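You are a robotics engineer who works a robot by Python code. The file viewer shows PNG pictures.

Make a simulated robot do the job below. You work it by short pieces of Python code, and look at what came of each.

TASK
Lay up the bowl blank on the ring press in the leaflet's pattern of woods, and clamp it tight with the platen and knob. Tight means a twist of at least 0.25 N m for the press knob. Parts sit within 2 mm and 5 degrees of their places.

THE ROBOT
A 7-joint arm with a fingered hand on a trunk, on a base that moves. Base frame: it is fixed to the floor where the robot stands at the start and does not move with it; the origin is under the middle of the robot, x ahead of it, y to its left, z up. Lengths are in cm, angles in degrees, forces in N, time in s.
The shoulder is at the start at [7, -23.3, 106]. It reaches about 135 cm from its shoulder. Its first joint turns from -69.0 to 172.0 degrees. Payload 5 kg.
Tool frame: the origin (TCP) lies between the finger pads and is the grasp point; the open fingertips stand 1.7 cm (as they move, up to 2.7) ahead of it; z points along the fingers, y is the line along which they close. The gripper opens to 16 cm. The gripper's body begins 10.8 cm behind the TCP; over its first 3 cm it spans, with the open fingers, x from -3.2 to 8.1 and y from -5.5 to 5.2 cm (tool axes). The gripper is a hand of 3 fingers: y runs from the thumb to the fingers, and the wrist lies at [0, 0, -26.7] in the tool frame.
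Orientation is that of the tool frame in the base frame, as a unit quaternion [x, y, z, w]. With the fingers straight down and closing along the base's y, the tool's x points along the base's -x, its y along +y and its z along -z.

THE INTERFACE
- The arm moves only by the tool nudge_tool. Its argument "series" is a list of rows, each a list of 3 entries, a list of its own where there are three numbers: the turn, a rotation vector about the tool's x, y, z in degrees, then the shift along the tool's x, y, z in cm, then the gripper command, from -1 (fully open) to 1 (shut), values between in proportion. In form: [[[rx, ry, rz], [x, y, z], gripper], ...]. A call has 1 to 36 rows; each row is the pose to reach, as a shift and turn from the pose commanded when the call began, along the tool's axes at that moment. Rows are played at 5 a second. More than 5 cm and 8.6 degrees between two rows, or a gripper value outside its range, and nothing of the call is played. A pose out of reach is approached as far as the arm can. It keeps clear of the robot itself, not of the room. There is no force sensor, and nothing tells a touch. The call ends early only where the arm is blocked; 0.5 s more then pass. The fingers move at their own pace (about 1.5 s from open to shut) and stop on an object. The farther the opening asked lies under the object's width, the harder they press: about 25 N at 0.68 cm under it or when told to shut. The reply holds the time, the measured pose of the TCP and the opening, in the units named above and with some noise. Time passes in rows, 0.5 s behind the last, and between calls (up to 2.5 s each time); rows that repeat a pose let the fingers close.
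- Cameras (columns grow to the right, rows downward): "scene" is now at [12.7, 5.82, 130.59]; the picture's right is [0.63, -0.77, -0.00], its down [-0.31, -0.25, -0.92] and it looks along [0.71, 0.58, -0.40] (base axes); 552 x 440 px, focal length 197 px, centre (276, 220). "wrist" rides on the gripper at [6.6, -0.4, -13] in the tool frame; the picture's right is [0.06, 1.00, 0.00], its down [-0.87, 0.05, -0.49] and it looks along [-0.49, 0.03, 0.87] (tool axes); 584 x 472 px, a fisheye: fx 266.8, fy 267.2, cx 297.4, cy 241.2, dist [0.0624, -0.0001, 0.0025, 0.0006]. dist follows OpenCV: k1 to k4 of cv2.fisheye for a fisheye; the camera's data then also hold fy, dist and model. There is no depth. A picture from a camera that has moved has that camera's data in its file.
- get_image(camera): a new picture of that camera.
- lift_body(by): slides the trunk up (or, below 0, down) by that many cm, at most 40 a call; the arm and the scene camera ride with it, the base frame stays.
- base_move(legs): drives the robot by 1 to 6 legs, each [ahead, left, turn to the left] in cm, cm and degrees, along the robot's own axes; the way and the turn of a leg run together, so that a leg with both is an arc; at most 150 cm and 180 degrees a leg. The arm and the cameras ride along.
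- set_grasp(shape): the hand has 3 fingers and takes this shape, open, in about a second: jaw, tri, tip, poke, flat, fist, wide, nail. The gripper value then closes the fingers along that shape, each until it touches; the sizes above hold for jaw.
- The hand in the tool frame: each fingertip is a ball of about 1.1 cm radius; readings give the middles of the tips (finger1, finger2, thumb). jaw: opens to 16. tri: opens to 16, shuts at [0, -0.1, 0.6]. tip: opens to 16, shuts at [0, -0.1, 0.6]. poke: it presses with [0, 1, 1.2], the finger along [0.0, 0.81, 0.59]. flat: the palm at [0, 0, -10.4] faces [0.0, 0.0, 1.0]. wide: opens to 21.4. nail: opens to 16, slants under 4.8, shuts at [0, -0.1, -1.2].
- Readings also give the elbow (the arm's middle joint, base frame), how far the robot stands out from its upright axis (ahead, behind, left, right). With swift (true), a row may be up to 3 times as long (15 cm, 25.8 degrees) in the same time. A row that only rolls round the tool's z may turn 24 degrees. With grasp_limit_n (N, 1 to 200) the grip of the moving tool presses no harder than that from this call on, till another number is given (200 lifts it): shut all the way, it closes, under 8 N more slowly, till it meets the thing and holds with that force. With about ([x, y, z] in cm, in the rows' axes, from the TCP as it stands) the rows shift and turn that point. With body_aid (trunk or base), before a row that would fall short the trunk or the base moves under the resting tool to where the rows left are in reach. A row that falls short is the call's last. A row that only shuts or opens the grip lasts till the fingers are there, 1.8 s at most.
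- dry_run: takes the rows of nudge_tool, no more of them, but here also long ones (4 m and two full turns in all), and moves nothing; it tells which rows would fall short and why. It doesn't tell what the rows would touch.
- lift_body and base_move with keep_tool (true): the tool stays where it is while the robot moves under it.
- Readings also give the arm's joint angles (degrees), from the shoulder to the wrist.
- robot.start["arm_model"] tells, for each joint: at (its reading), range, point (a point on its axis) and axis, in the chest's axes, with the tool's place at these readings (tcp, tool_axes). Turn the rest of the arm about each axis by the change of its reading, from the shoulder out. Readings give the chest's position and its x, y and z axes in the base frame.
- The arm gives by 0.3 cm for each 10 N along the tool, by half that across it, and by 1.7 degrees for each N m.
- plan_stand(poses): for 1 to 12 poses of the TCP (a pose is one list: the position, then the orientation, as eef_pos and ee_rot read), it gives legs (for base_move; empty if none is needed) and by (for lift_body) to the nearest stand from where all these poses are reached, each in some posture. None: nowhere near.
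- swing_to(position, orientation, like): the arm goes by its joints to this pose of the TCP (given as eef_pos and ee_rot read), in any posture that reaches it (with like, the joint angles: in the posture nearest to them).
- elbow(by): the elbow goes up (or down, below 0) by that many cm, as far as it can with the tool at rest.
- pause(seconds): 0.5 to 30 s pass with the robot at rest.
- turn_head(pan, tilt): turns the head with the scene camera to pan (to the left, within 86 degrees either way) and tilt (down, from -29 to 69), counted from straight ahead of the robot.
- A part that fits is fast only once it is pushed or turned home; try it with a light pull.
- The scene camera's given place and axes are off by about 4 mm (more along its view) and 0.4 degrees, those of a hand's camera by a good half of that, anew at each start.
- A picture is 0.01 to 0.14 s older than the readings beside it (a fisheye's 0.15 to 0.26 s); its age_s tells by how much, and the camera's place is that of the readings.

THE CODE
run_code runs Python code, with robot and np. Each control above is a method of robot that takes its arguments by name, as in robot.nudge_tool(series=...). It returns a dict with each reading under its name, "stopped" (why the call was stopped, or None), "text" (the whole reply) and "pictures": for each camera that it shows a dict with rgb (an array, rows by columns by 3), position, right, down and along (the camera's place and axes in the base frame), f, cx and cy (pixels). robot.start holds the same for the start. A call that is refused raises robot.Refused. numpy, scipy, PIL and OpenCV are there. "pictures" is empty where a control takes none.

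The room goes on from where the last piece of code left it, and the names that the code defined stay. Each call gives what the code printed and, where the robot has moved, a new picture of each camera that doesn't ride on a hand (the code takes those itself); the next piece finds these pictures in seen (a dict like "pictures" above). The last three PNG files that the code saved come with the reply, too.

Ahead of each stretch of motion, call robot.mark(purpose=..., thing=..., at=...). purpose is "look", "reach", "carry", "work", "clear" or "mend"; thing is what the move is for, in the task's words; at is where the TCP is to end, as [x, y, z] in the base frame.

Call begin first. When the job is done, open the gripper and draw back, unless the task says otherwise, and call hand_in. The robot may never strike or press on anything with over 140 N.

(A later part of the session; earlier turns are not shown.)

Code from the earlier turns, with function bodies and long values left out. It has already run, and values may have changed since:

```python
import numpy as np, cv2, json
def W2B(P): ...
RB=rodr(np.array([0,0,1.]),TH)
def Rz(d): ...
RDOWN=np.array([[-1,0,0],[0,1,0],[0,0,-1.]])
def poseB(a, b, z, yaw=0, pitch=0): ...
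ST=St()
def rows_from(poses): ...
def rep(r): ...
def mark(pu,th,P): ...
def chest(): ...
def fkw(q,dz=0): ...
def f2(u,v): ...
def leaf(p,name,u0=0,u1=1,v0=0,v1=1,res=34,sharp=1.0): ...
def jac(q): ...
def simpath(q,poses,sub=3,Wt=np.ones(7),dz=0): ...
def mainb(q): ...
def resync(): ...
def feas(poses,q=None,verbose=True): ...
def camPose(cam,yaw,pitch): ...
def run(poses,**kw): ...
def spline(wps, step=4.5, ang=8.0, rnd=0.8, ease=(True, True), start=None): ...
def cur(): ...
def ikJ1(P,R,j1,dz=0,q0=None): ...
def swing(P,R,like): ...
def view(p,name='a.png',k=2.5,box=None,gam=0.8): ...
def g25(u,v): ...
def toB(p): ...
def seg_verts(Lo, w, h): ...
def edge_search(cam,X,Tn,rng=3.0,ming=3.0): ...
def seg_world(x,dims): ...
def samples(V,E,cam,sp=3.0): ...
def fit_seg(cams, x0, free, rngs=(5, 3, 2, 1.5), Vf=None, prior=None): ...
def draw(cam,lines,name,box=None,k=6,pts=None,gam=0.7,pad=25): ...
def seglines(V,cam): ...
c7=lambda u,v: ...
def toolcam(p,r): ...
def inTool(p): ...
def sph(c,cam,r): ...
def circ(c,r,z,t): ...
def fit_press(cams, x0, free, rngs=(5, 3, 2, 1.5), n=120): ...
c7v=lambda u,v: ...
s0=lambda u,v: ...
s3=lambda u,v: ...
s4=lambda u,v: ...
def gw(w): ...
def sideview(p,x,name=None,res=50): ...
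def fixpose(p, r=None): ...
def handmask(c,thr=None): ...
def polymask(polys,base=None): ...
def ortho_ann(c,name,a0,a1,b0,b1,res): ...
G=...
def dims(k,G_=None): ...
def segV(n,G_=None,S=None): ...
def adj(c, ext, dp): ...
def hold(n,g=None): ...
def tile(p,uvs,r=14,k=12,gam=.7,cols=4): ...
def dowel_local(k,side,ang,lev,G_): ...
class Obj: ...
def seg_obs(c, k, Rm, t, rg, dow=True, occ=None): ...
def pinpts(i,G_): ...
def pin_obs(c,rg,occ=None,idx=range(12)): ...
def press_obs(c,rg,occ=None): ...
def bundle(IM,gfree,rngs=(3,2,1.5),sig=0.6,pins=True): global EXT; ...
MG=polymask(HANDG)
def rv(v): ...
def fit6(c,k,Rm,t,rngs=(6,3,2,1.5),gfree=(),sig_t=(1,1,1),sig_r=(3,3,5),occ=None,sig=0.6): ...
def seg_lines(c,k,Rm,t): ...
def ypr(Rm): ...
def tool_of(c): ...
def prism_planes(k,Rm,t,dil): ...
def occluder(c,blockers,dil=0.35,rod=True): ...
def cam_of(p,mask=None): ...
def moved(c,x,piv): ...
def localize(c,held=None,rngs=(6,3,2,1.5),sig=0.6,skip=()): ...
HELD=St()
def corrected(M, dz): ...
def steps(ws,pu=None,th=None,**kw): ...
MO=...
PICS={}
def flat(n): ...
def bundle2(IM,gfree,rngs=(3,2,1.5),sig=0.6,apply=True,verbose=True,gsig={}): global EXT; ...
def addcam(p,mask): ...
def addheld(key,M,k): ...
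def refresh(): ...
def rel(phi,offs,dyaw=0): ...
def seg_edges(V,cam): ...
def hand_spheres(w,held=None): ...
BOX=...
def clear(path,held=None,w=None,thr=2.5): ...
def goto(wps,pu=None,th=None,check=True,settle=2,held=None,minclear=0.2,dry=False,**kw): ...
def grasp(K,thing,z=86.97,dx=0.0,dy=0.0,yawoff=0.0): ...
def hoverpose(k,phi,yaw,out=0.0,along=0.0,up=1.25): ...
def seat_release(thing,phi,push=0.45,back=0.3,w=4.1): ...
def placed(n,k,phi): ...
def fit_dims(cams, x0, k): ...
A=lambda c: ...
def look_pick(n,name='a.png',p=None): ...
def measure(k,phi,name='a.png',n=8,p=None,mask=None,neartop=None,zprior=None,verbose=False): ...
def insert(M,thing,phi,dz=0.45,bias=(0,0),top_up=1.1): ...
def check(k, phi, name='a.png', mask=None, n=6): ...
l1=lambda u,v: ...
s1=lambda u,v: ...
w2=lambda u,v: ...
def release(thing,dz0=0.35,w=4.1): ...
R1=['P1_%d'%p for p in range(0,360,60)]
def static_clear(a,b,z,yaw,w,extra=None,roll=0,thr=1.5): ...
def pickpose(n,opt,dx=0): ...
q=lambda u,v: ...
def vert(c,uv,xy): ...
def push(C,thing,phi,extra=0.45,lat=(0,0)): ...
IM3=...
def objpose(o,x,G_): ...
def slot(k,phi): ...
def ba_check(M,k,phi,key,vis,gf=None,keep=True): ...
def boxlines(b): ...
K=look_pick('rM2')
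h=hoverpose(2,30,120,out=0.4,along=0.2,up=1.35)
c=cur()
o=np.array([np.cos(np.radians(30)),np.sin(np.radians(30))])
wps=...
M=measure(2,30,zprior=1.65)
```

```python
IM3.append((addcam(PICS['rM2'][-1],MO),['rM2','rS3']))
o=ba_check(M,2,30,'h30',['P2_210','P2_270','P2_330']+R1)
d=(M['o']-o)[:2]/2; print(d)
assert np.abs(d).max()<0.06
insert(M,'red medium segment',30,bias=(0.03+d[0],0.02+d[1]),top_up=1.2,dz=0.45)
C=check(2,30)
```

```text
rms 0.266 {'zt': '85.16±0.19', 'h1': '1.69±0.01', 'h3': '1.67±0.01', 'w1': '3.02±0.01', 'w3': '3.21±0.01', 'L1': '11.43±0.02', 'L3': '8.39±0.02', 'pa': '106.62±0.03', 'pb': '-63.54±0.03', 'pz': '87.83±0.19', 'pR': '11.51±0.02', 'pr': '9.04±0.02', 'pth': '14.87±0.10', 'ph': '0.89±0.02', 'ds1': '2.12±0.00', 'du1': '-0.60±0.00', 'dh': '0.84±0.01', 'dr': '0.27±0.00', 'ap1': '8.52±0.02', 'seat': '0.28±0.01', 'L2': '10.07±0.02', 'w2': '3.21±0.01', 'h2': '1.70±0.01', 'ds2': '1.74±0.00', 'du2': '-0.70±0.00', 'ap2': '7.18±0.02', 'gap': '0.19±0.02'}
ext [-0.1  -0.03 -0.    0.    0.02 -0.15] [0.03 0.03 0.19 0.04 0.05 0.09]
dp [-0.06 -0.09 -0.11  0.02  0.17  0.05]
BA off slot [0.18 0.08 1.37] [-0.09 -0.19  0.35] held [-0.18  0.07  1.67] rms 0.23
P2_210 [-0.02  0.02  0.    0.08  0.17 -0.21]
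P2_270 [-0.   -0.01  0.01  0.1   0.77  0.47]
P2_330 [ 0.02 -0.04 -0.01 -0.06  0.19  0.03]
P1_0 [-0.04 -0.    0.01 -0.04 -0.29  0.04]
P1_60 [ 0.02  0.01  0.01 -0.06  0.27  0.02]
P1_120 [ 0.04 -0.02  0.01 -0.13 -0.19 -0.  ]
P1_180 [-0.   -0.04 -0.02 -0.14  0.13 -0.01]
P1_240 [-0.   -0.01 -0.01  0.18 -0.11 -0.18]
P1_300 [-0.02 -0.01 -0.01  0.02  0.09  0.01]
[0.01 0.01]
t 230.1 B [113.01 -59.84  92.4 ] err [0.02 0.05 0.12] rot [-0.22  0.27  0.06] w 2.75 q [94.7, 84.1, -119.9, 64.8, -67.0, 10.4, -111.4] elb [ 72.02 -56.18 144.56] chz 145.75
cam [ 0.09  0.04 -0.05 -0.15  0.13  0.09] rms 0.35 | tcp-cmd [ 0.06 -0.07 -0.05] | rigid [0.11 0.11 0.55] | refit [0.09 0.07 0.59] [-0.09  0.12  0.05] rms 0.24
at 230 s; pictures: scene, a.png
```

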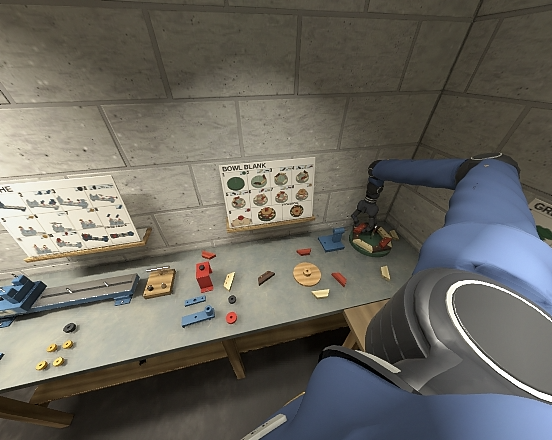

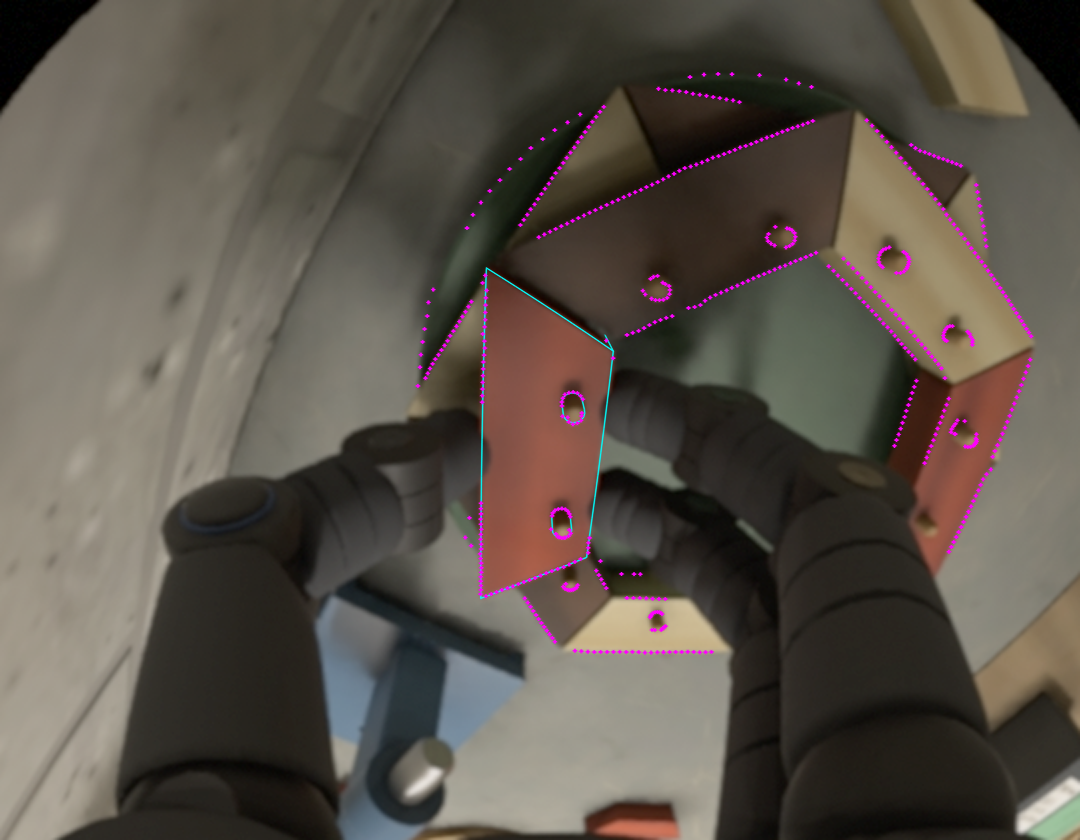

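```python
push(C,'red medium segment',30,extra=0.35,lat=(-0.03,-0.03))
C=check(2,30)
```

```text
t 231.4 B [112.87 -59.86  91.62] err [-0.11  0.06  0.24] rot [-0.31  0.19  0.06] w 2.79 q [93.7, 83.7, -120.1, 64.4, -65.9, 11.0, -111.1] elb [ 72.68 -55.86 144.41] chz 145.71
cam [ 0.06  0.06 -0.09 -0.13  0.1   0.06] rms 0.34 | tcp-cmd [ 0.06 -0.07  0.14] | rigid [ 0.08  0.08 -0.16] | refit [ 0.1   0.05 -0.08] [0.24 0.29 0.03] rms 0.22
at 231 s; pictures: scene, a.png
```

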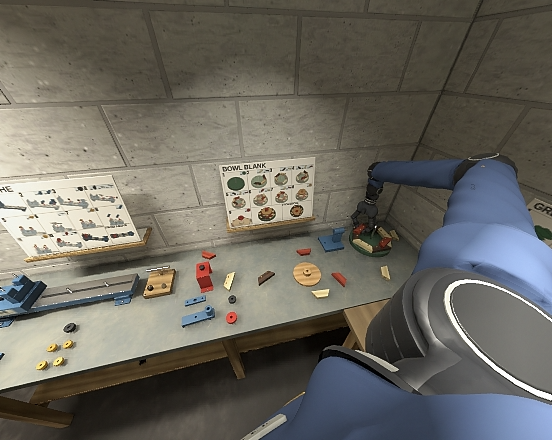

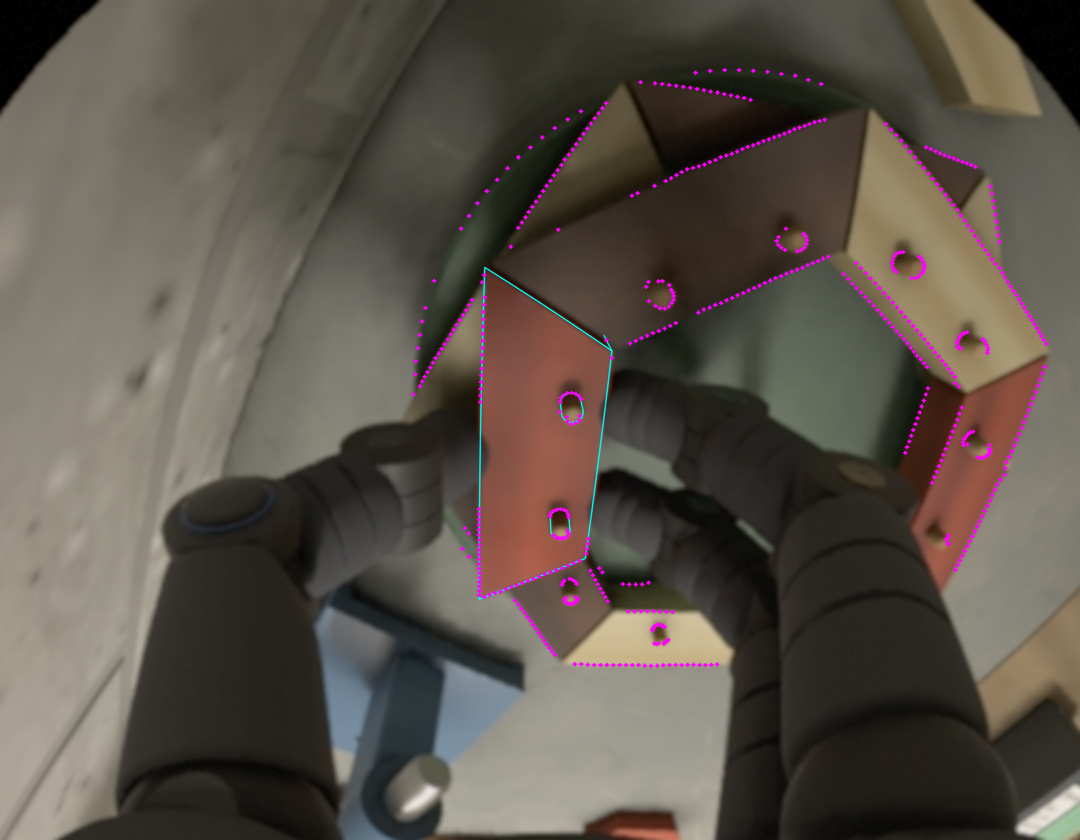

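```python
placed('rM2',2,30)
IM3.append((addcam(C['p'],MG),['press','P2_210','P2_270','P2_330','P2_30']+R1))
for dx in (0,0.2,0.4):
    a,b,z,yw=pickpose('cM1','F',dx)
    for w in (3.9,):
        print(dx,w,[min(static_clear(a,b,zz,yw,w,thr=9).values()) for zz in (86.95,88,89,90.5,92,94,96)],static_clear(a,b,z,yw,w,thr=1.0))
c=cur(); g=gw(3.9); o=np.array([np.cos(np.radians(30)),np.sin(np.radians(30))])
a,b,z,yw=pickpose('cM1','F',0.2)
Rs,ts=slot(2,90); print(static_clear(ts[0]+.2,ts[1],91.7,180,3.9,thr=3))
q=feas([poseB(110,-58,95,150,0)+(1,),poseB(ts[0],ts[1],95,180,0)+(1,),poseB(ts[0],ts[1],91.7,180,0)+(1,)]); print(q)
print(robot.dry_run(series=rows_from([poseB(c[0],c[1],95,120,0)+(1,),poseB(110,-58,95,150,0)+(1,),poseB(ts[0],ts[1],95,180,0)+(1,),poseB(ts[0],ts[1],91.7,182,0)+(1,)]))['text'])
```

```text
0 3.9 [0.16, 0.16, 0.18, 0.69, 1.24, 1.98, 3.12] {'red2': 0.16}
0.2 3.9 [0.23, 0.23, 0.24, 0.75, 1.3, 2.03, 3.17] {'red2': 0.23}
0.4 3.9 [0.29, 0.29, 0.3, 0.8, 1.36, 2.08, 3.22] {'red2': 0.29}
{'blue': 2.63, 'bluetip': 2.01, 'rod': 0.16}
n 3 maxerr 0.00 min margins [ 72.  55.  29.  64.  12. 109.   5.] end [  95.   91. -118.   79.  -67.    4. -166.]
[[  97.83   88.4  -117.5    72.41  -71.25    5.68 -139.63]
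 [  97.75   92.16 -115.76   79.54  -72.24    2.56 -166.67]
 [  95.24   90.81 -118.23   78.54  -67.43    4.01 -165.96]]
every row is in reach
fingertips at the last pose, as now bent (base frame): [[120.2, 26.7, 91.1], [118.0, 24.7, 91.1], [115.8, 29.2, 91.3]]
at 231 s; pictures: scene
```

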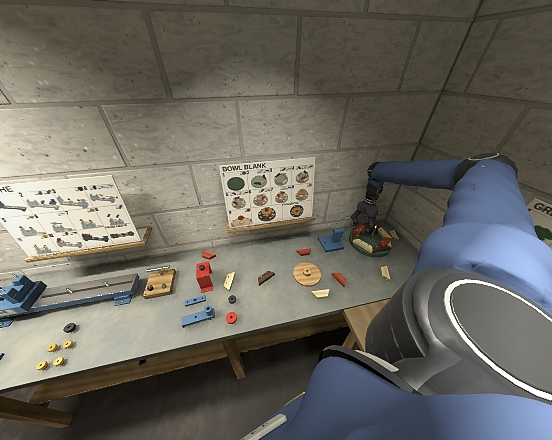

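```python
a+=0.1*np.cos(np.radians(-108)); b+=0.1*np.sin(np.radians(-108))
release('red medium segment',dz0=0.25,w=3.9)
c=cur()
wps=[(c[0]+.1*o[0],c[1]+.1*o[1],94.2,120,0,g),(c[0]+1.0*o[0],c[1]+1.0*o[1],97,120,0,g),(110,-55.5,98.5,118,0,g),(102,-51.5,99,105,0,g),(92,-42,97.5,82,0,g),(87,-20,97,42,0,g),(89,5,97,0,0,g),(a-0.5,b-1.5,96.3,yw,0,g),(a,b,93.5,yw,0,g),(a,b,90.5,yw,0,g)]
goto(wps,'reach','cream medium segment',settle=3,rnd=0.6,minclear=0.12)
K=look_pick('cM1')
```

```text
t 232.9 B [112.86 -59.89  91.66] err [-0.12  0.04  0.03] rot [-0.31  0.19  0.06] w 3.87 q [93.8, 83.9, -119.9, 64.6, -66.1, 10.8, -111.2] elb [ 72.74 -56.11 144.65] chz 145.68
clearance {'bluetip': (2.3, 3), 'red': (2.19, 26), 'redknob': (2.37, 26), 'red2': (0.83, 23), 'rod': (0.45, 0)} rows 27
n 27 maxerr 0.00 min margins [ 68.  45.  28.  14.   5. 103.  60.] end [  92.   39. -118.  106.  -64.   -5.  109.]
t 239.0 B [97.02 17.53 90.71] err [-0.04  0.09  0.21] rot [ 0.14 -0.21 -0.16] w 3.95 q [90.3, 40.5, -114.9, 106.4, -66.1, -7.0, 108.1] elb [ 95.77 -21.34 144.61] chz 146.0
cM1 at [96.94 17.77 85.2 ] [  -0.01   -0.   -107.95] rms 0.22 n 127 tcp-cmd [-0.08  0.09 -0.  ] in tool [0.12 0.21 5.29]
at 239 s; pictures: scene, a.png
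```

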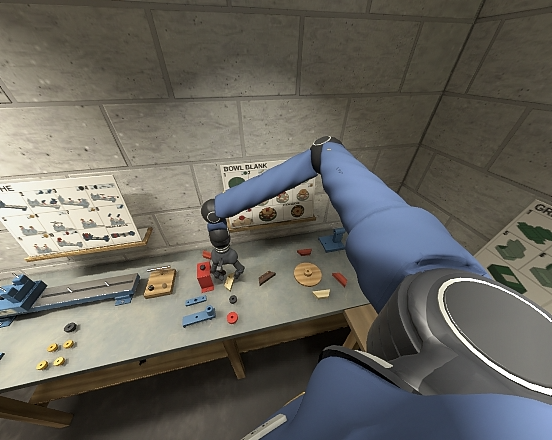

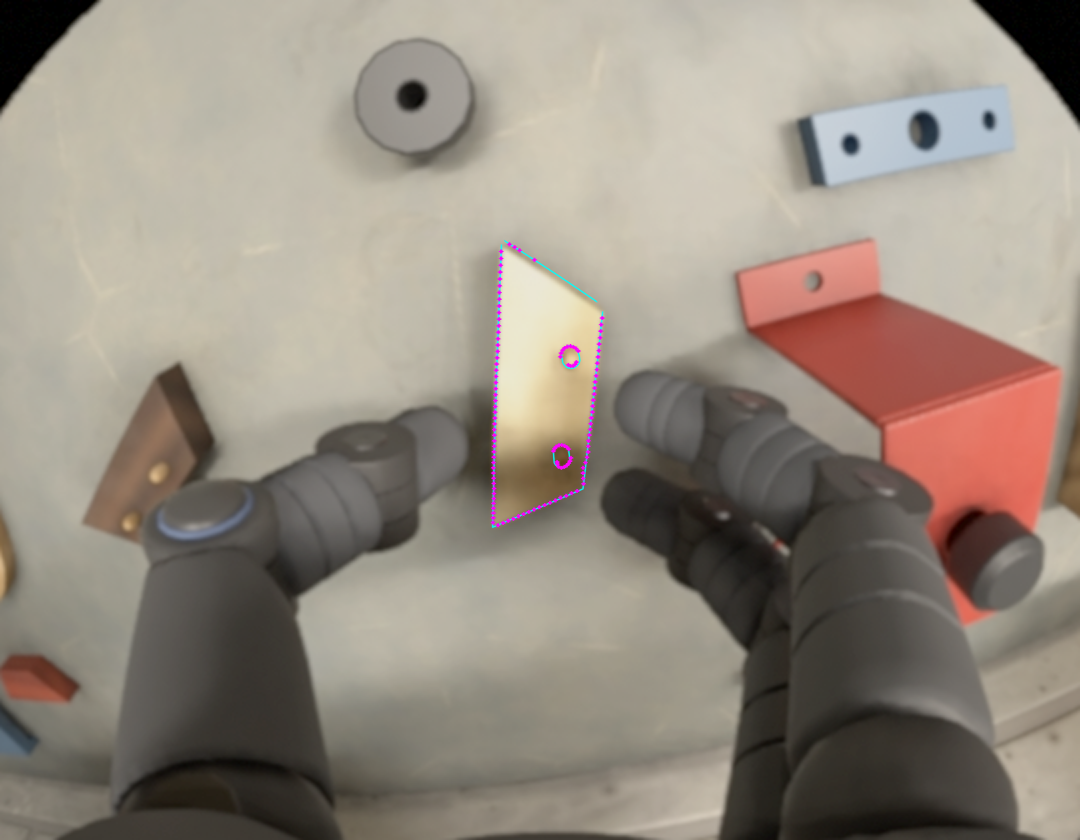

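```python
grasp(K,'cream medium segment',z=86.92,dx=0.2,dy=0.16); HELD.t[1:]=[0,1.72]
h=hoverpose(2,90,180,out=0.4,along=0.3,up=1.35); print(h)
c=cur()
wps=[(c[0],c[1],91,c[3],0,1),(c[0]-1,c[1]-2.5,96,c[3]+5,0,1),(89,3,97,15,0,1),(87,-20,97,75,0,1),(91,-42,97,135,0,1),(99,-53,97.3,172,0,1),(h[0],h[1]+0.6,96.3,180,0,1),h]
goto(wps,'carry','cream medium segment',held=2,settle=3,rnd=0.6,minclear=0.15)
M=measure(2,90,zprior=1.7)
```

```text
clearance {'red': (1.71, 4), 'redknob': (2.32, 2), 'red2': (0.29, 2)} rows 5
t 241.4 B [97.12 17.32 87.04] err [-0.04 -0.14  0.12] rot [ 0.26 -0.01  0.05] w 2.95 q [88.4, 39.6, -116.4, 104.4, -63.5, -8.1, 106.3] elb [ 95.67 -20.61 142.62] chz 145.51
width 2.95 [[1.51, 2.52, 0.62], [-1.5, 2.38, 0.63], [0.13, -2.47, 0.38]]
[np.float64(106.03595813215672), np.float64(-55.92995675142392), np.float64(93.141842847229), np.float64(179.86784910539401), 0, 1.0]
clearance {'red': (1.9, 0), 'red2': (0.49, 0), 'rod': (0.41, 28)} rows 32
n 32 maxerr 0.00 min margins [ 61.  44.  17.  14.   5. 104.   6.] end [  83.   92. -104.   80.  -69.    4. -166.]
would fall short: row 25, 26, 27, 28, 29, 30, 31, 32 (row 25: joint 5, 7 at its end (1 is at the shoulder); short by 0.2 cm and 44.0 degrees; another posture of the arm reaches the last pose; with body_aid the robot looks for a place from which the rows are in reach)
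fingertips at the last pose, as now bent (base frame): [[119.5, 26.5, 92.6], [117.2, 24.6, 92.6], [115.1, 29.2, 92.8]]
Traceback (most recent call last):
  File "code128", line 5, in <module>
    goto(wps,'carry','cream medium segment',held=2,settle=3,rnd=0.6,minclear=0.15)
    ~~~~^^^^^^^^^^^^^^^^^^^^^^^^^^^^^^^^^^^^^^^^^^^^^^^^^^^^^^^^^^^^^^^^^^^^^^^^^^
  File "code64", line 21, in goto
    if 'every row is in reach' not in d['text']: print(d['text']); raise RuntimeError('dry run')
                                                                   ^^^^^^^^^^^^^^^^^^^^^^^^^^^^^
RuntimeError: dry run
at 241 s; pictures: scene
```

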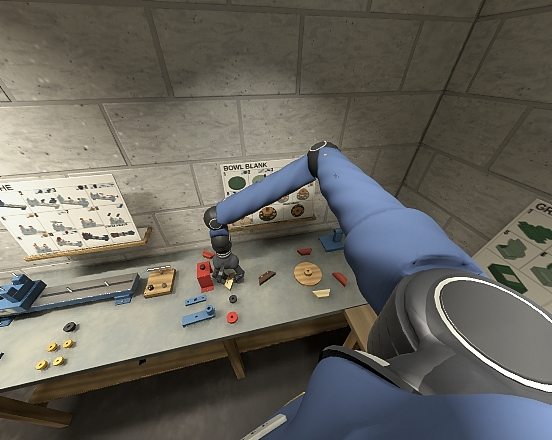

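```python
def tryp(wps,show=False,**kw):
    path=spline([cur()]+[list(w) for w in wps],rnd=0.6,**kw)
    if show:
        q=feas(path)
        for i,(x,p_) in enumerate(zip(q,path)): print(i+1,W2B(p_[0]).round(0),x.round(0))
    print(len(path),robot.dry_run(series=rows_from(path[:36]))['text'].split('\n')[0])
tryp(wps,show=True)
wps2=[(c[0],c[1],91,c[3],0,1),(c[0]-1,c[1]-2.5,96,c[3]+5,0,1),(89,3,96.5,15,0,1),(87,-20,96.5,70,0,1),(91,-42,96.5,120,0,1),(99,-53,96.5,155,0,1),(h[0],h[1]+0.6,96,180,0,1),h]
tryp(wps2)
wps3=[(c[0],c[1],91,c[3],0,1),(c[0]-1,c[1]-2.5,96,c[3]+5,0,1),(90,3,96.5,15,0,1),(92,-20,96.5,70,0,1),(95,-42,96.5,130,0,1),(100,-53,96.3,165,0,1),(h[0],h[1]+0.6,95.8,180,0,1),h]
tryp(wps3)
```

```text
n 29 maxerr 0.00 min margins [ 61.  44.  17.  14.   5. 104.   6.] end [  84.   92. -105.   80.  -69.    4. -166.]
1 [97. 17. 89.] [  90.   40. -116.  105.  -65.   -7.  107.]
2 [97. 16. 93.] [  94.   41. -116.  108.  -66.   -5.  106.]
3 [95. 14. 96.] [  97.   44. -118.  113.  -67.   -4.  102.]
4 [94. 11. 96.] [  99.   47. -120.  117.  -67.   -5.   95.]
5 [92.  7. 97.] [ 100.   51. -122.  121.  -66.   -7.   87.]
6 [90.  4. 97.] [ 102.   54. -124.  125.  -66.   -8.   79.]
7 [89.  1. 97.] [ 103.   58. -126.  127.  -66.   -9.   69.]
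8 [89. -2. 97.] [ 104.   62. -127.  128.  -66.   -9.   59.]
9 [88. -5. 97.] [ 106.   65. -128.  129.  -67.  -10.   48.]
10 [88. -8. 97.] [ 106.   70. -129.  129.  -68.  -10.   36.]
11 [ 88. -11.  97.] [ 107.   74. -129.  130.  -69.  -11.   25.]
12 [ 87. -15.  97.] [ 108.   78. -130.  130.  -71.  -11.   13.]
13 [ 87. -18.  97.] [ 109.   82. -129.  129.  -72.  -11.    1.]
14 [ 87. -21.  97.] [ 109.   87. -129.  129.  -74.  -11.  -11.]
15 [ 88. -23.  97.] [ 109.   90. -128.  127.  -75.  -11.  -23.]
16 [ 88. -26.  97.] [ 109.   93. -126.  125.  -77.  -11.  -36.]
17 [ 89. -29.  97.] [ 108.   96. -124.  123.  -78.  -10.  -48.]
18 [ 89. -32.  97.] [ 107.   98. -122.  121.  -78.  -10.  -60.]
19 [ 90. -35.  97.] [ 105.  100. -119.  119.  -79.   -9.  -72.]
20 [ 90. -38.  97.] [ 102.  102. -116.  117.  -78.   -9.  -84.]
21 [ 91. -41.  97.] [  99.  103. -113.  114.  -78.   -8.  -96.]
22 [ 92. -43.  97.] [  97.  103. -111.  111.  -77.   -7. -107.]
23 [ 94. -46.  97.] [  94.  103. -109.  107.  -76.   -5. -119.]
24 [ 95. -48.  97.] [  92.  102. -107.  103.  -76.   -4. -130.]
25 [ 97. -51.  97.] [  90.  101. -105.   99.  -75.   -2. -141.]
26 [ 99. -53.  97.] [  88.   99. -104.   94.  -75.   -1. -151.]
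27 [103. -54.  97.] [  87.   96. -103.   87.  -74.    1. -160.]
28 [106. -55.  95.] [  85.   93. -104.   82.  -71.    3. -165.]
29 [106. -56.  93.] [  84.   92. -105.   80.  -69.    4. -166.]
29 would fall short: row 25, 26, 27, 28, 29 (row 25: joint 5, 7 at its end (1 is at the shoulder); short by 0.2 cm and 44.0 degrees; another posture of the arm reaches the last pose; with body_aid the robot looks for a place from which the rows are in reach)
28 would fall short: row 25, 26, 27, 28 (row 25: joint 5, 7 at its end (1 is at the shoulder); short by 0.2 cm and 36.0 degrees; another posture of the arm reaches the last pose; with body_aid the robot looks for a place from which the rows are in reach)
28 would fall short: row 25, 26, 27, 28 (row 25: joint 5, 7 at its end (1 is at the shoulder); short by 0.1 cm and 38.0 degrees; another posture of the arm reaches the last pose; with body_aid the robot looks for a place from which the rows are in reach)
at 241 s; pictures: scene
```

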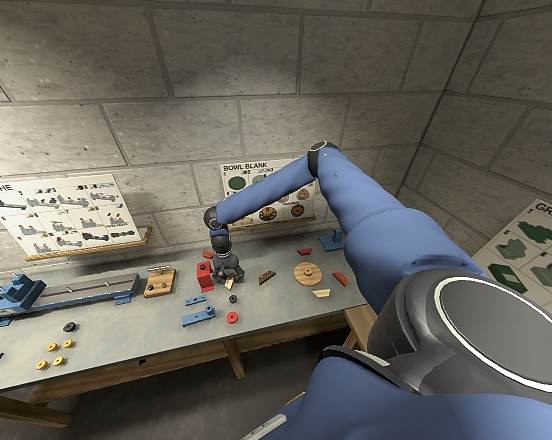

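```python
_rows_from0=rows_from
def rows_from(poses):
    rows=_rows_from0(poses); prev=np.zeros(3)
    for r_ in rows:
        v=np.array(r_[0],float); n=np.linalg.norm(v)
        if n>1e-6:
            alt=v*(n-360)/n
            if np.linalg.norm(alt-prev)<np.linalg.norm(v-prev): v=alt
        r_[0]=[float(x) for x in v]; prev=v
    return rows
tryp(wps)
goto(wps,held=2,settle=3,rnd=0.6,minclear=0.15,dry=True)
```

```text
29 every row is in reach
clearance {'red': (1.9, 0), 'red2': (0.49, 0), 'rod': (0.41, 28)} rows 32
n 32 maxerr 0.00 min margins [ 61.  44.  17.  14.   5. 104.   6.] end [  83.   92. -104.   80.  -69.    4. -166.]
at 241 s; pictures: scene
```

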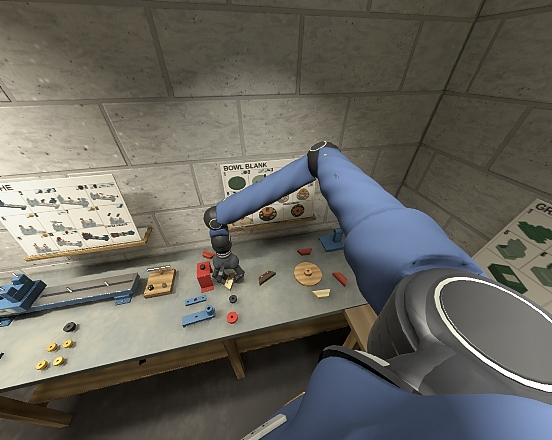

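```python
goto(wps,'carry','cream medium segment',held=2,settle=3,rnd=0.6,minclear=0.15)
M=measure(2,90,zprior=1.75)
```

```text
clearance {'red': (1.9, 0), 'red2': (0.49, 0), 'rod': (0.41, 28)} rows 32
n 32 maxerr 0.00 min margins [ 61.  44.  17.  14.   5. 104.   6.] end [  83.   92. -104.   80.  -69.    4. -166.]
t 248.5 B [106.   -55.97  93.03] err [-0.04 -0.04 -0.11] rot [-0.15 -0.07 -0.01] w 2.9 q [82.7, 92.4, -103.0, 81.0, -69.9, 2.9, -165.2] elb [ 65.68 -60.06 144.38] chz 145.38
   neartop False [-0.15 -0.    1.94] [ 1.28 -1.07] rms 0.331 n 115
   neartop True [0.1  0.03 1.62] [ 0.21 -0.8 ] rms 0.217 n 126
held [0.1  0.03 1.62] True | cam [-0.11 -0.09  0.09  0.33 -0.2   0.24] rms 0.33 n 483 | tcp-cmd [ 0.   -0.2   0.01] tcp over seat 3.16
  off slot (out,along,up) [0.2  0.49 1.54] tilt/yaw [ 0.01 -1.14 -0.93]
at 249 s; pictures: scene, a.png
```

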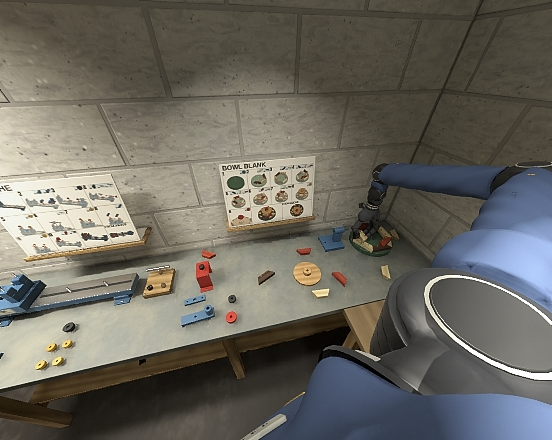

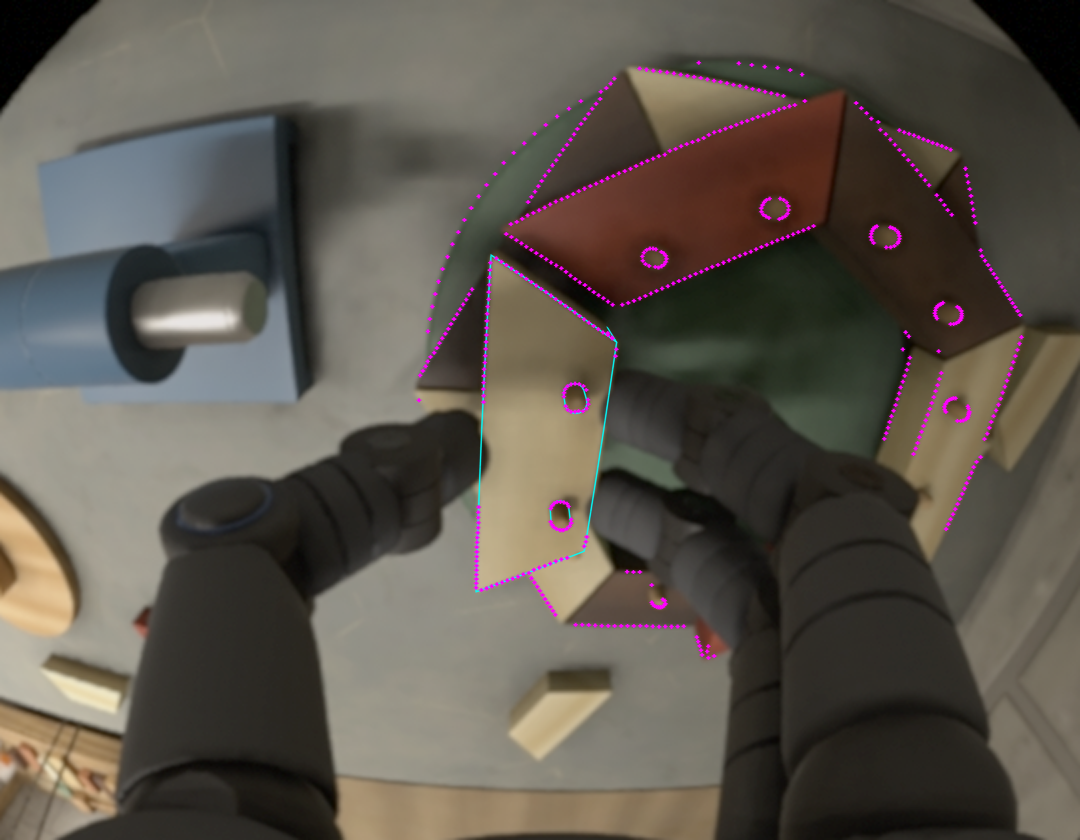

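```python
o=ba_check(M,2,90,'h90',['P2_210','P2_270','P2_330','P2_30']+R1)
d=(M['o']-o)[:2]/2; print(d)
assert np.abs(d).max()<0.06
insert(M,'cream medium segment',90,bias=(0.03+d[0],0.02+d[1]),top_up=1.2,dz=0.45)
C=check(2,90)
```

```text
rms 0.267 {'zt': '85.17±0.19', 'h1': '1.69±0.01', 'h3': '1.67±0.01', 'w1': '3.02±0.01', 'w3': '3.21±0.01', 'L1': '11.43±0.02', 'L3': '8.39±0.02', 'pa': '106.61±0.02', 'pb': '-63.54±0.02', 'pz': '87.84±0.19', 'pR': '11.50±0.02', 'pr': '9.04±0.02', 'pth': '14.88±0.10', 'ph': '0.90±0.02', 'ds1': '2.12±0.00', 'du1': '-0.60±0.00', 'dh': '0.84±0.01', 'dr': '0.27±0.00', 'ap1': '8.52±0.02', 'seat': '0.28±0.01', 'L2': '10.07±0.02', 'w2': '3.21±0.01', 'h2': '1.71±0.01', 'ds2': '1.74±0.00', 'du2': '-0.70±0.00', 'ap2': '7.20±0.02', 'gap': '0.15±0.02'}
ext [-0.09 -0.02  0.   -0.04  0.02 -0.16] [0.03 0.03 0.19 0.03 0.05 0.08]
dp [-0.02 -0.02  0.04 -0.02  0.07 -0.01]
BA off slot [0.25 0.42 1.52] [ 0.16 -1.34 -1.22] held [0.1  0.02 1.62] rms 0.20
P2_210 [-0.04  0.    0.    0.09  0.2  -0.21]
P2_270 [-0.02 -0.01  0.02  0.14  0.54  0.42]
P2_330 [-0.01 -0.02 -0.02  0.    0.2  -0.07]
P2_30 [ 0.06  0.    0.    0.    0.03 -0.04]
P1_0 [-0.03 -0.    0.01 -0.01 -0.41  0.02]
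P1_60 [ 0.01  0.01  0.01 -0.09  0.26  0.12]
P1_120 [ 0.04 -0.01  0.01 -0.15 -0.22 -0.  ]
P1_180 [-0.   -0.04 -0.02 -0.09  0.14 -0.01]
P1_240 [ 0.   -0.01 -0.01  0.17 -0.11 -0.18]
P1_300 [-0.02 -0.01 -0.    0.04  0.08  0.  ]
[-0.03  0.04]
t 250.4 B [106.41 -56.12  92.15] err [-0.06  0.01  0.1 ] rot [-0.07  0.15 -0.22] w 2.9 q [81.7, 91.5, -103.4, 79.8, -68.7, 3.5, -166.3] elb [ 66.27 -59.9  144.12] chz 145.38
cam [-0.06 -0.01  0.03  0.29 -0.21  0.12] rms 0.32 | tcp-cmd [ 0.05 -0.14  0.03] | rigid [0.05 0.01 0.5 ] | refit [ 0.04 -0.04  0.57] [ 0.17 -1.17 -0.25] rms 0.20
at 250 s; pictures: scene, a.png
```

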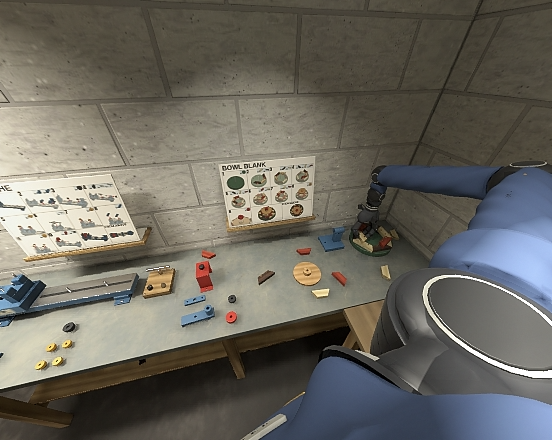

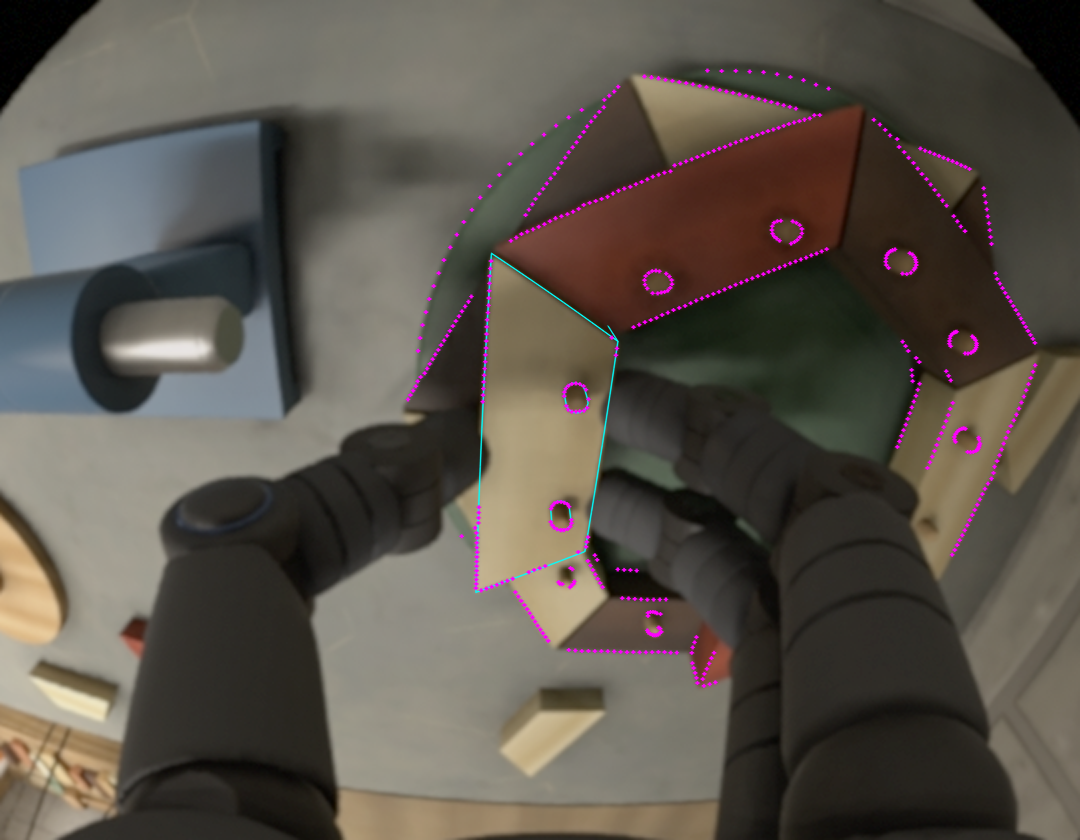

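```python
push(C,'cream medium segment',90,extra=0.4,lat=(0.0,0.02))
C=check(2,90)
```

```text
t 251.7 B [106.44 -56.15  91.67] err [-0.01 -0.03  0.52] rot [-0.22  0.08 -0.22] w 2.94 q [81.1, 91.2, -103.7, 79.4, -67.8, 3.7, -166.3] elb [ 66.77 -59.93 143.74] chz 145.22
cam [-0.13 -0.02 -0.    0.24 -0.13  0.06] rms 0.33 | tcp-cmd [ 0.12 -0.13  0.43] | rigid [ 0.05 -0.05 -0.  ] | refit [ 0.06 -0.08  0.1 ] [-0.31 -1.02 -0.26] rms 0.22
at 252 s; pictures: scene, a.png
```

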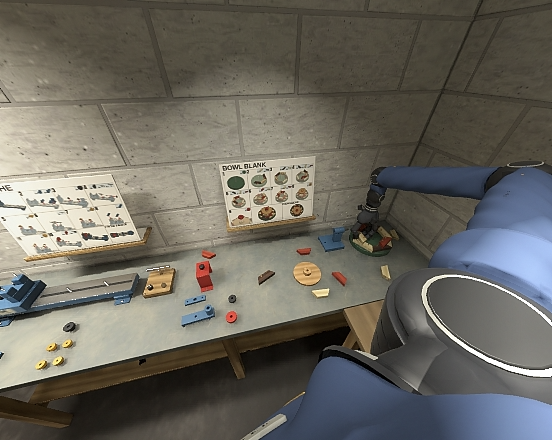

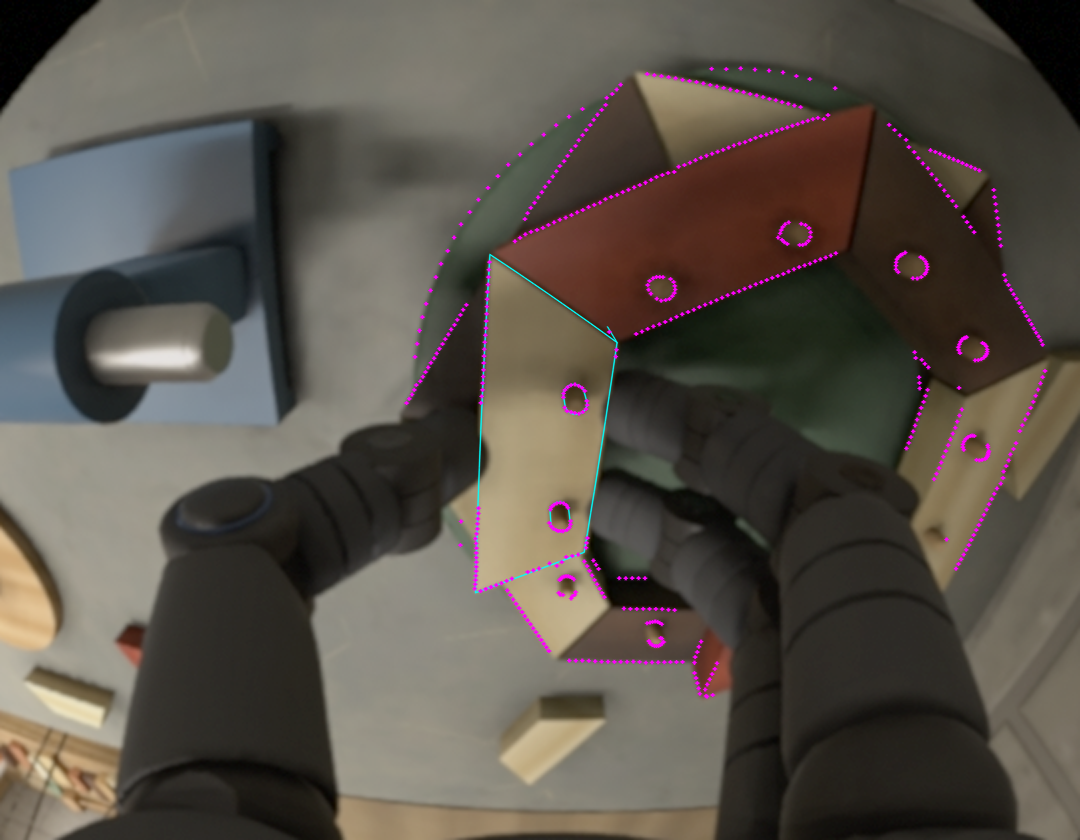

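```python
placed('cM1',2,90)
IM3.append((addcam(C['p'],MG),['press','P2_210','P2_270','P2_330','P2_30','P2_90']+R1))
def sclear(a,b,z,yaw,pitch,w,thr=1.5):
    P,R=poseB(a,b,z,yaw,pitch); Rb=RB.T@R
    S=hand_spheres(w); X=S[:,:3]@Rb.T+[a,b,z]
    D={k:(np.linalg.norm(np.maximum(0,np.maximum(np.array(bx[0::2])-X,X-np.array(bx[1::2]))),axis=1)-S[:,3]).min() for k,bx in BOX.items()}
    D['rod']=(np.hypot(np.hypot(X[:,0]-G['pa'],X[:,1]-G['pb']),np.maximum(0,X[:,2]-98.4))-0.42-S[:,3]).min()
    return {k:round(float(v),2) for k,v in D.items() if v<thr}
print(RB.T@poseB(0,0,0,0,5)[1])
for k,phi in ((2,150),(3,120),(3,60)):
  Rs,ts=slot(k,phi)
  for dx,p_ in ((1.4,5),(1.4,-5),(1.5,6),(1.8,0),(2,0)):
    P=ts+Rs@[0,-dx,1.78]
    print(k,phi,dx,p_,[sclear(*P,phi-90,p_,w) for w in (2.7,3.9)])
```

```text
[[-1.   -0.    0.09]
 [ 0.    1.   -0.  ]
 [-0.09  0.   -1.  ]]
2 150 1.4 5 [{'rod': -0.23}, {'rod': -0.42}]
2 150 1.4 -5 [{'rod': 0.52}, {'rod': 0.4}]
2 150 1.5 6 [{'rod': -0.23}, {'rod': -0.42}]
2 150 1.8 0 [{'rod': 0.45}, {'rod': 0.33}]
2 150 2 0 [{'rod': 0.62}, {'rod': 0.51}]
3 120 1.4 5 [{'rod': -0.61}, {'rod': -0.66}]
3 120 1.4 -5 [{'rod': 0.19}, {'rod': 0.17}]
3 120 1.5 6 [{'rod': -0.59}, {'rod': -0.64}]
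3 120 1.8 0 [{'rod': 0.18}, {'rod': 0.15}]
3 120 2 0 [{'rod': 0.38}, {'rod': 0.35}]
3 60 1.4 5 [{'rod': -0.61}, {'rod': -0.66}]
3 60 1.4 -5 [{'rod': 0.19}, {'rod': 0.17}]
3 60 1.5 6 [{'rod': -0.59}, {'rod': -0.64}]
3 60 1.8 0 [{'rod': 0.18}, {'rod': 0.15}]
3 60 2 0 [{'rod': 0.38}, {'rod': 0.35}]
at 252 s; pictures: none, as the robot has not moved
```

```python
_hs0=hand_spheres
def hand_spheres(w,held=None):
    S=_hs0(w,held)
    if held: S[-5:,0]+=HELD.t[0]
    return S
def RtB(yaw,pitch): return RB.T@poseB(0,0,0,yaw,pitch)[1]
def grasp2(K,thing,z=87.0,dx=1.55,dy=0.05,lim=(2.3,3.4)):
    c=cur(); pit=c[4]; yawp=ypr(K['R'])[2]; y_=K['Rt'][:,1]; yt=np.degrees(np.arctan2(-y_[0],y_[1]))
    dyaw=((yawp+90-yt)+90)%180-90; off=K['t']-K['Pt']; yaw=c[3]+dyaw
    Rh=Rz(yaw)@RDOWN; sh=-(Rh@[dx,dy,0])
    w=[c[0]+off[0]+sh[0],c[1]+off[1]+sh[1],z,yaw,pit,c[5]]
    mid=[w[0],w[1],z+1.9,yaw,pit,c[5]]
    path=spline([c,mid,w],step=1.5,rnd=0.5); path+=[path[-1],(path[-1][0],path[-1][1],1.0)]
    if clear(path[:-1])<0.1: raise RuntimeError('clearance')
    mark('reach',thing,path[-1][0]); r=run(path); ST.yaw=yaw; rep(r)
    if ST.bad: raise RuntimeError('short')
    Rt=RtB(yaw,pit)
    HELD.k=K['k']; HELD.n=K['n']; HELD.R=Rt.T@Rz(yaw+(yawp-yaw+90+90)//180*180-90); HELD.t=Rt.T@Rh@np.array([dx,0.05,z-85.25])
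    print('width',r['gripper_width'],r['fingertips'],'held',HELD.t)
    if not lim[0]<r['gripper_width']<lim[1]: raise RuntimeError('grip')
def hoverpose2(k,phi,yaw,pitch,out=0.0,along=0.0,up=1.25):
    Rs,ts=slot(k,phi); yaw=yaw+G['pth']-15; Rt=RtB(yaw,pitch)
    e=ypr(Rs.T@Rt@HELD.R); assert np.abs(e).max()<5,e
    P=ts+Rs@[out,along,up]-Rt@HELD.t
    return [P[0]-0.05,P[1]+0.12,P[2]+0.05,yaw,pitch,1.0]
a,b,z,yw=pickpose('dM1','T',1.55); yw+=360; print(a,b,yw,sclear(a,b,87,yw,-5,4.4))
release('cream medium segment',dz0=0.5,w=3.9)
c=cur(); g=gw(3.9); g2=gw(4.4)
wps=[(c[0],c[1]+.1,94.2,180,0,g),(c[0]-0.1,c[1]+1.2,96.7,180,0,g),(99,-52,97,174,0,g),(92,-40,97,160,0,g2),(90,-20,97,140,0,g2),(a-1,b-3,95.5,yw+2,-4,g2),(a,b,93,yw,-5,g2),(a,b,90.5,yw,-5,g2)]
goto(wps,'reach','dark medium segment',settle=3,rnd=0.6,minclear=0.12)
K=look_pick('dM1')
```

```text
94.78754631445297 1.7260203507007383 118.19999999999999 {}
t 253.2 B [106.38 -56.    91.8 ] err [-0.07  0.13  0.15] rot [-0.07  0.15 -0.22] w 3.94 q [81.1, 91.4, -103.5, 79.7, -68.0, 3.7, -166.2] elb [ 66.44 -59.89 144.16] chz 145.35
clearance {'rod': (0.48, 0)} rows 21
n 21 maxerr 0.00 min margins [ 78.  47.  28.  18.   5. 101.   6.] end [  92.   53. -119.  116.  -69.  -13.  -32.]
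t 257.5 B [94.67  1.96 90.46] err [-0.12  0.24 -0.04] rot [0.09 0.24 0.04] w 4.46 q [89.5, 54.4, -114.5, 116.3, -72.0, -13.9, -32.1] elb [ 90.94 -34.   143.53] chz 145.3
dM1 at [95.67  0.51 85.09] [   0.01   -0.   -151.88] rms 0.27 n 142 tcp-cmd [ 0.11 -0.01 -0.08] in tool [ 0.95 -0.12  5.43]
at 258 s; pictures: scene, a.png
```

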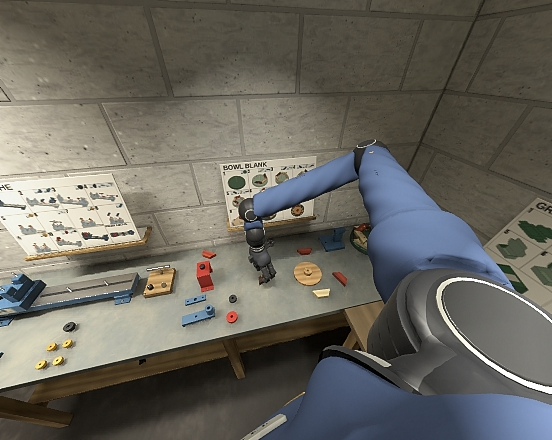

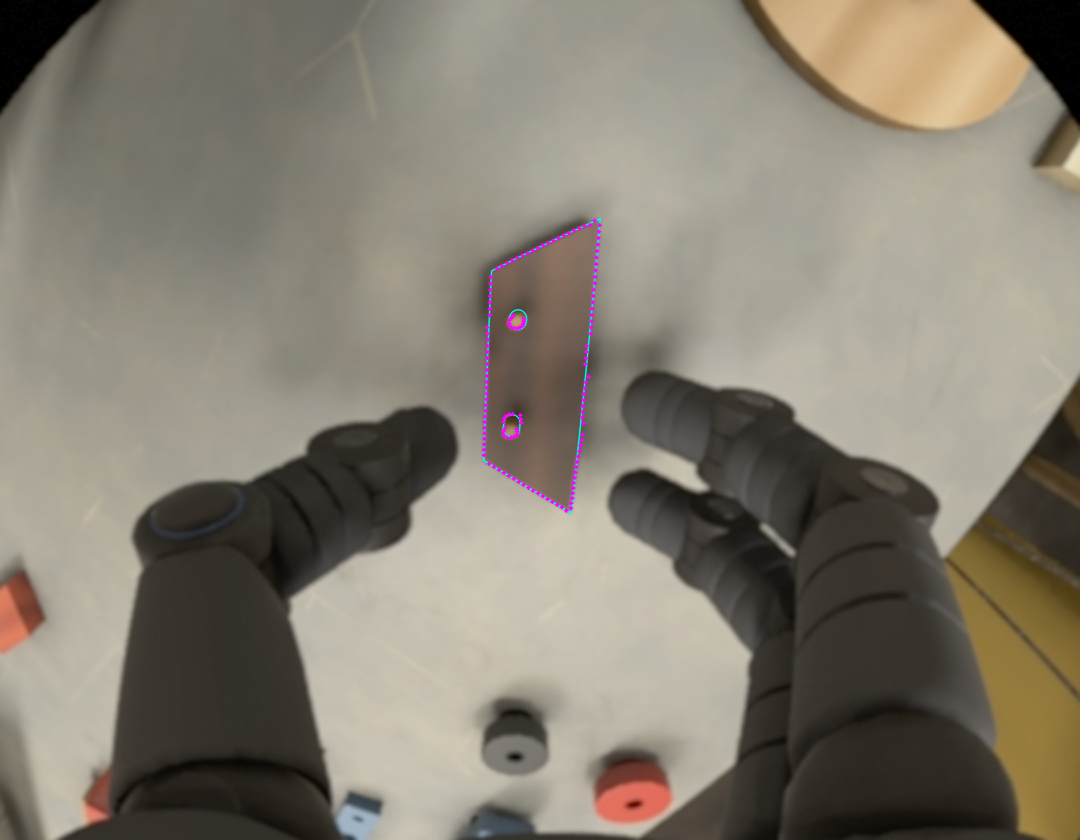

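```python
grasp2(K,'dark medium segment',z=87.0,dx=1.55,dy=0.05)
h=hoverpose2(2,150,60,-5,out=0.8,along=0.0,up=1.35); print(h)
c=cur(); o=np.array([np.cos(np.radians(150)),np.sin(np.radians(150))])
wps=[(c[0],c[1],91.5,c[3],-5,1),(93,-4,96,112,-5,1),(91,-22,97,95,-5,1),(93,-44,97,72,-5,1),(h[0]+1.2*o[0],h[1]+1.2*o[1],96.5,60,-5,1),h]
goto(wps,'carry','dark medium segment',held=2,settle=3,rnd=0.6,minclear=0.15)
M=measure(2,150)
```

```text
clearance {} rows 5
t 259.8 B [94.94  1.93 87.06] err [0.07 0.01 0.06] rot [ 0.1   0.22 -0.2 ] w 3.11 q [86.7, 53.3, -115.7, 113.8, -68.9, -15.7, -33.3] elb [ 91.4  -33.32 141.86] chz 145.48
width 3.11 [[1.47, 2.43, 0.54], [-1.48, 2.31, 0.58], [-0.03, -2.49, 0.41]] held [1.39 0.05 1.88]
[np.float64(100.4645982544525), np.float64(-58.08921585094525), np.float64(93.11094103936873), np.float64(59.88155709306395), -5, 1.0]
clearance {'rod': (1.21, 16)} rows 20
n 20 maxerr 0.00 min margins [ 60.  46.  19.  19.   1. 101. 127.] end [  92.   96. -113.   85.  -73.   -2.  -45.]
t 264.2 B [100.51 -58.14  93.08] err [ 0.04 -0.05 -0.03] rot [ 0.05  0.15 -0.09] w 2.93 q [95.9, 96.5, -114.9, 86.2, -74.4, -3.3, -44.6] elb [ 61.9  -61.89 143.51] chz 145.48
   neartop False [1.32 0.01 1.95] [-0.25  0.28] rms 0.264 n 114
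   neartop True [1.32 0.01 1.95] [-0.08  0.38] rms 0.263 n 117
held [1.32 0.01 1.95] True | cam [-0.19 -0.14 -0.13 -0.06 -0.1   0.06] rms 0.34 n 517 | tcp-cmd [-0.05 -0.23 -0.16] tcp over seat 2.99
  off slot (out,along,up) [0.79 0.09 1.17] tilt/yaw [-0.09  0.49 -1.16]
at 264 s; pictures: scene, a.png
```

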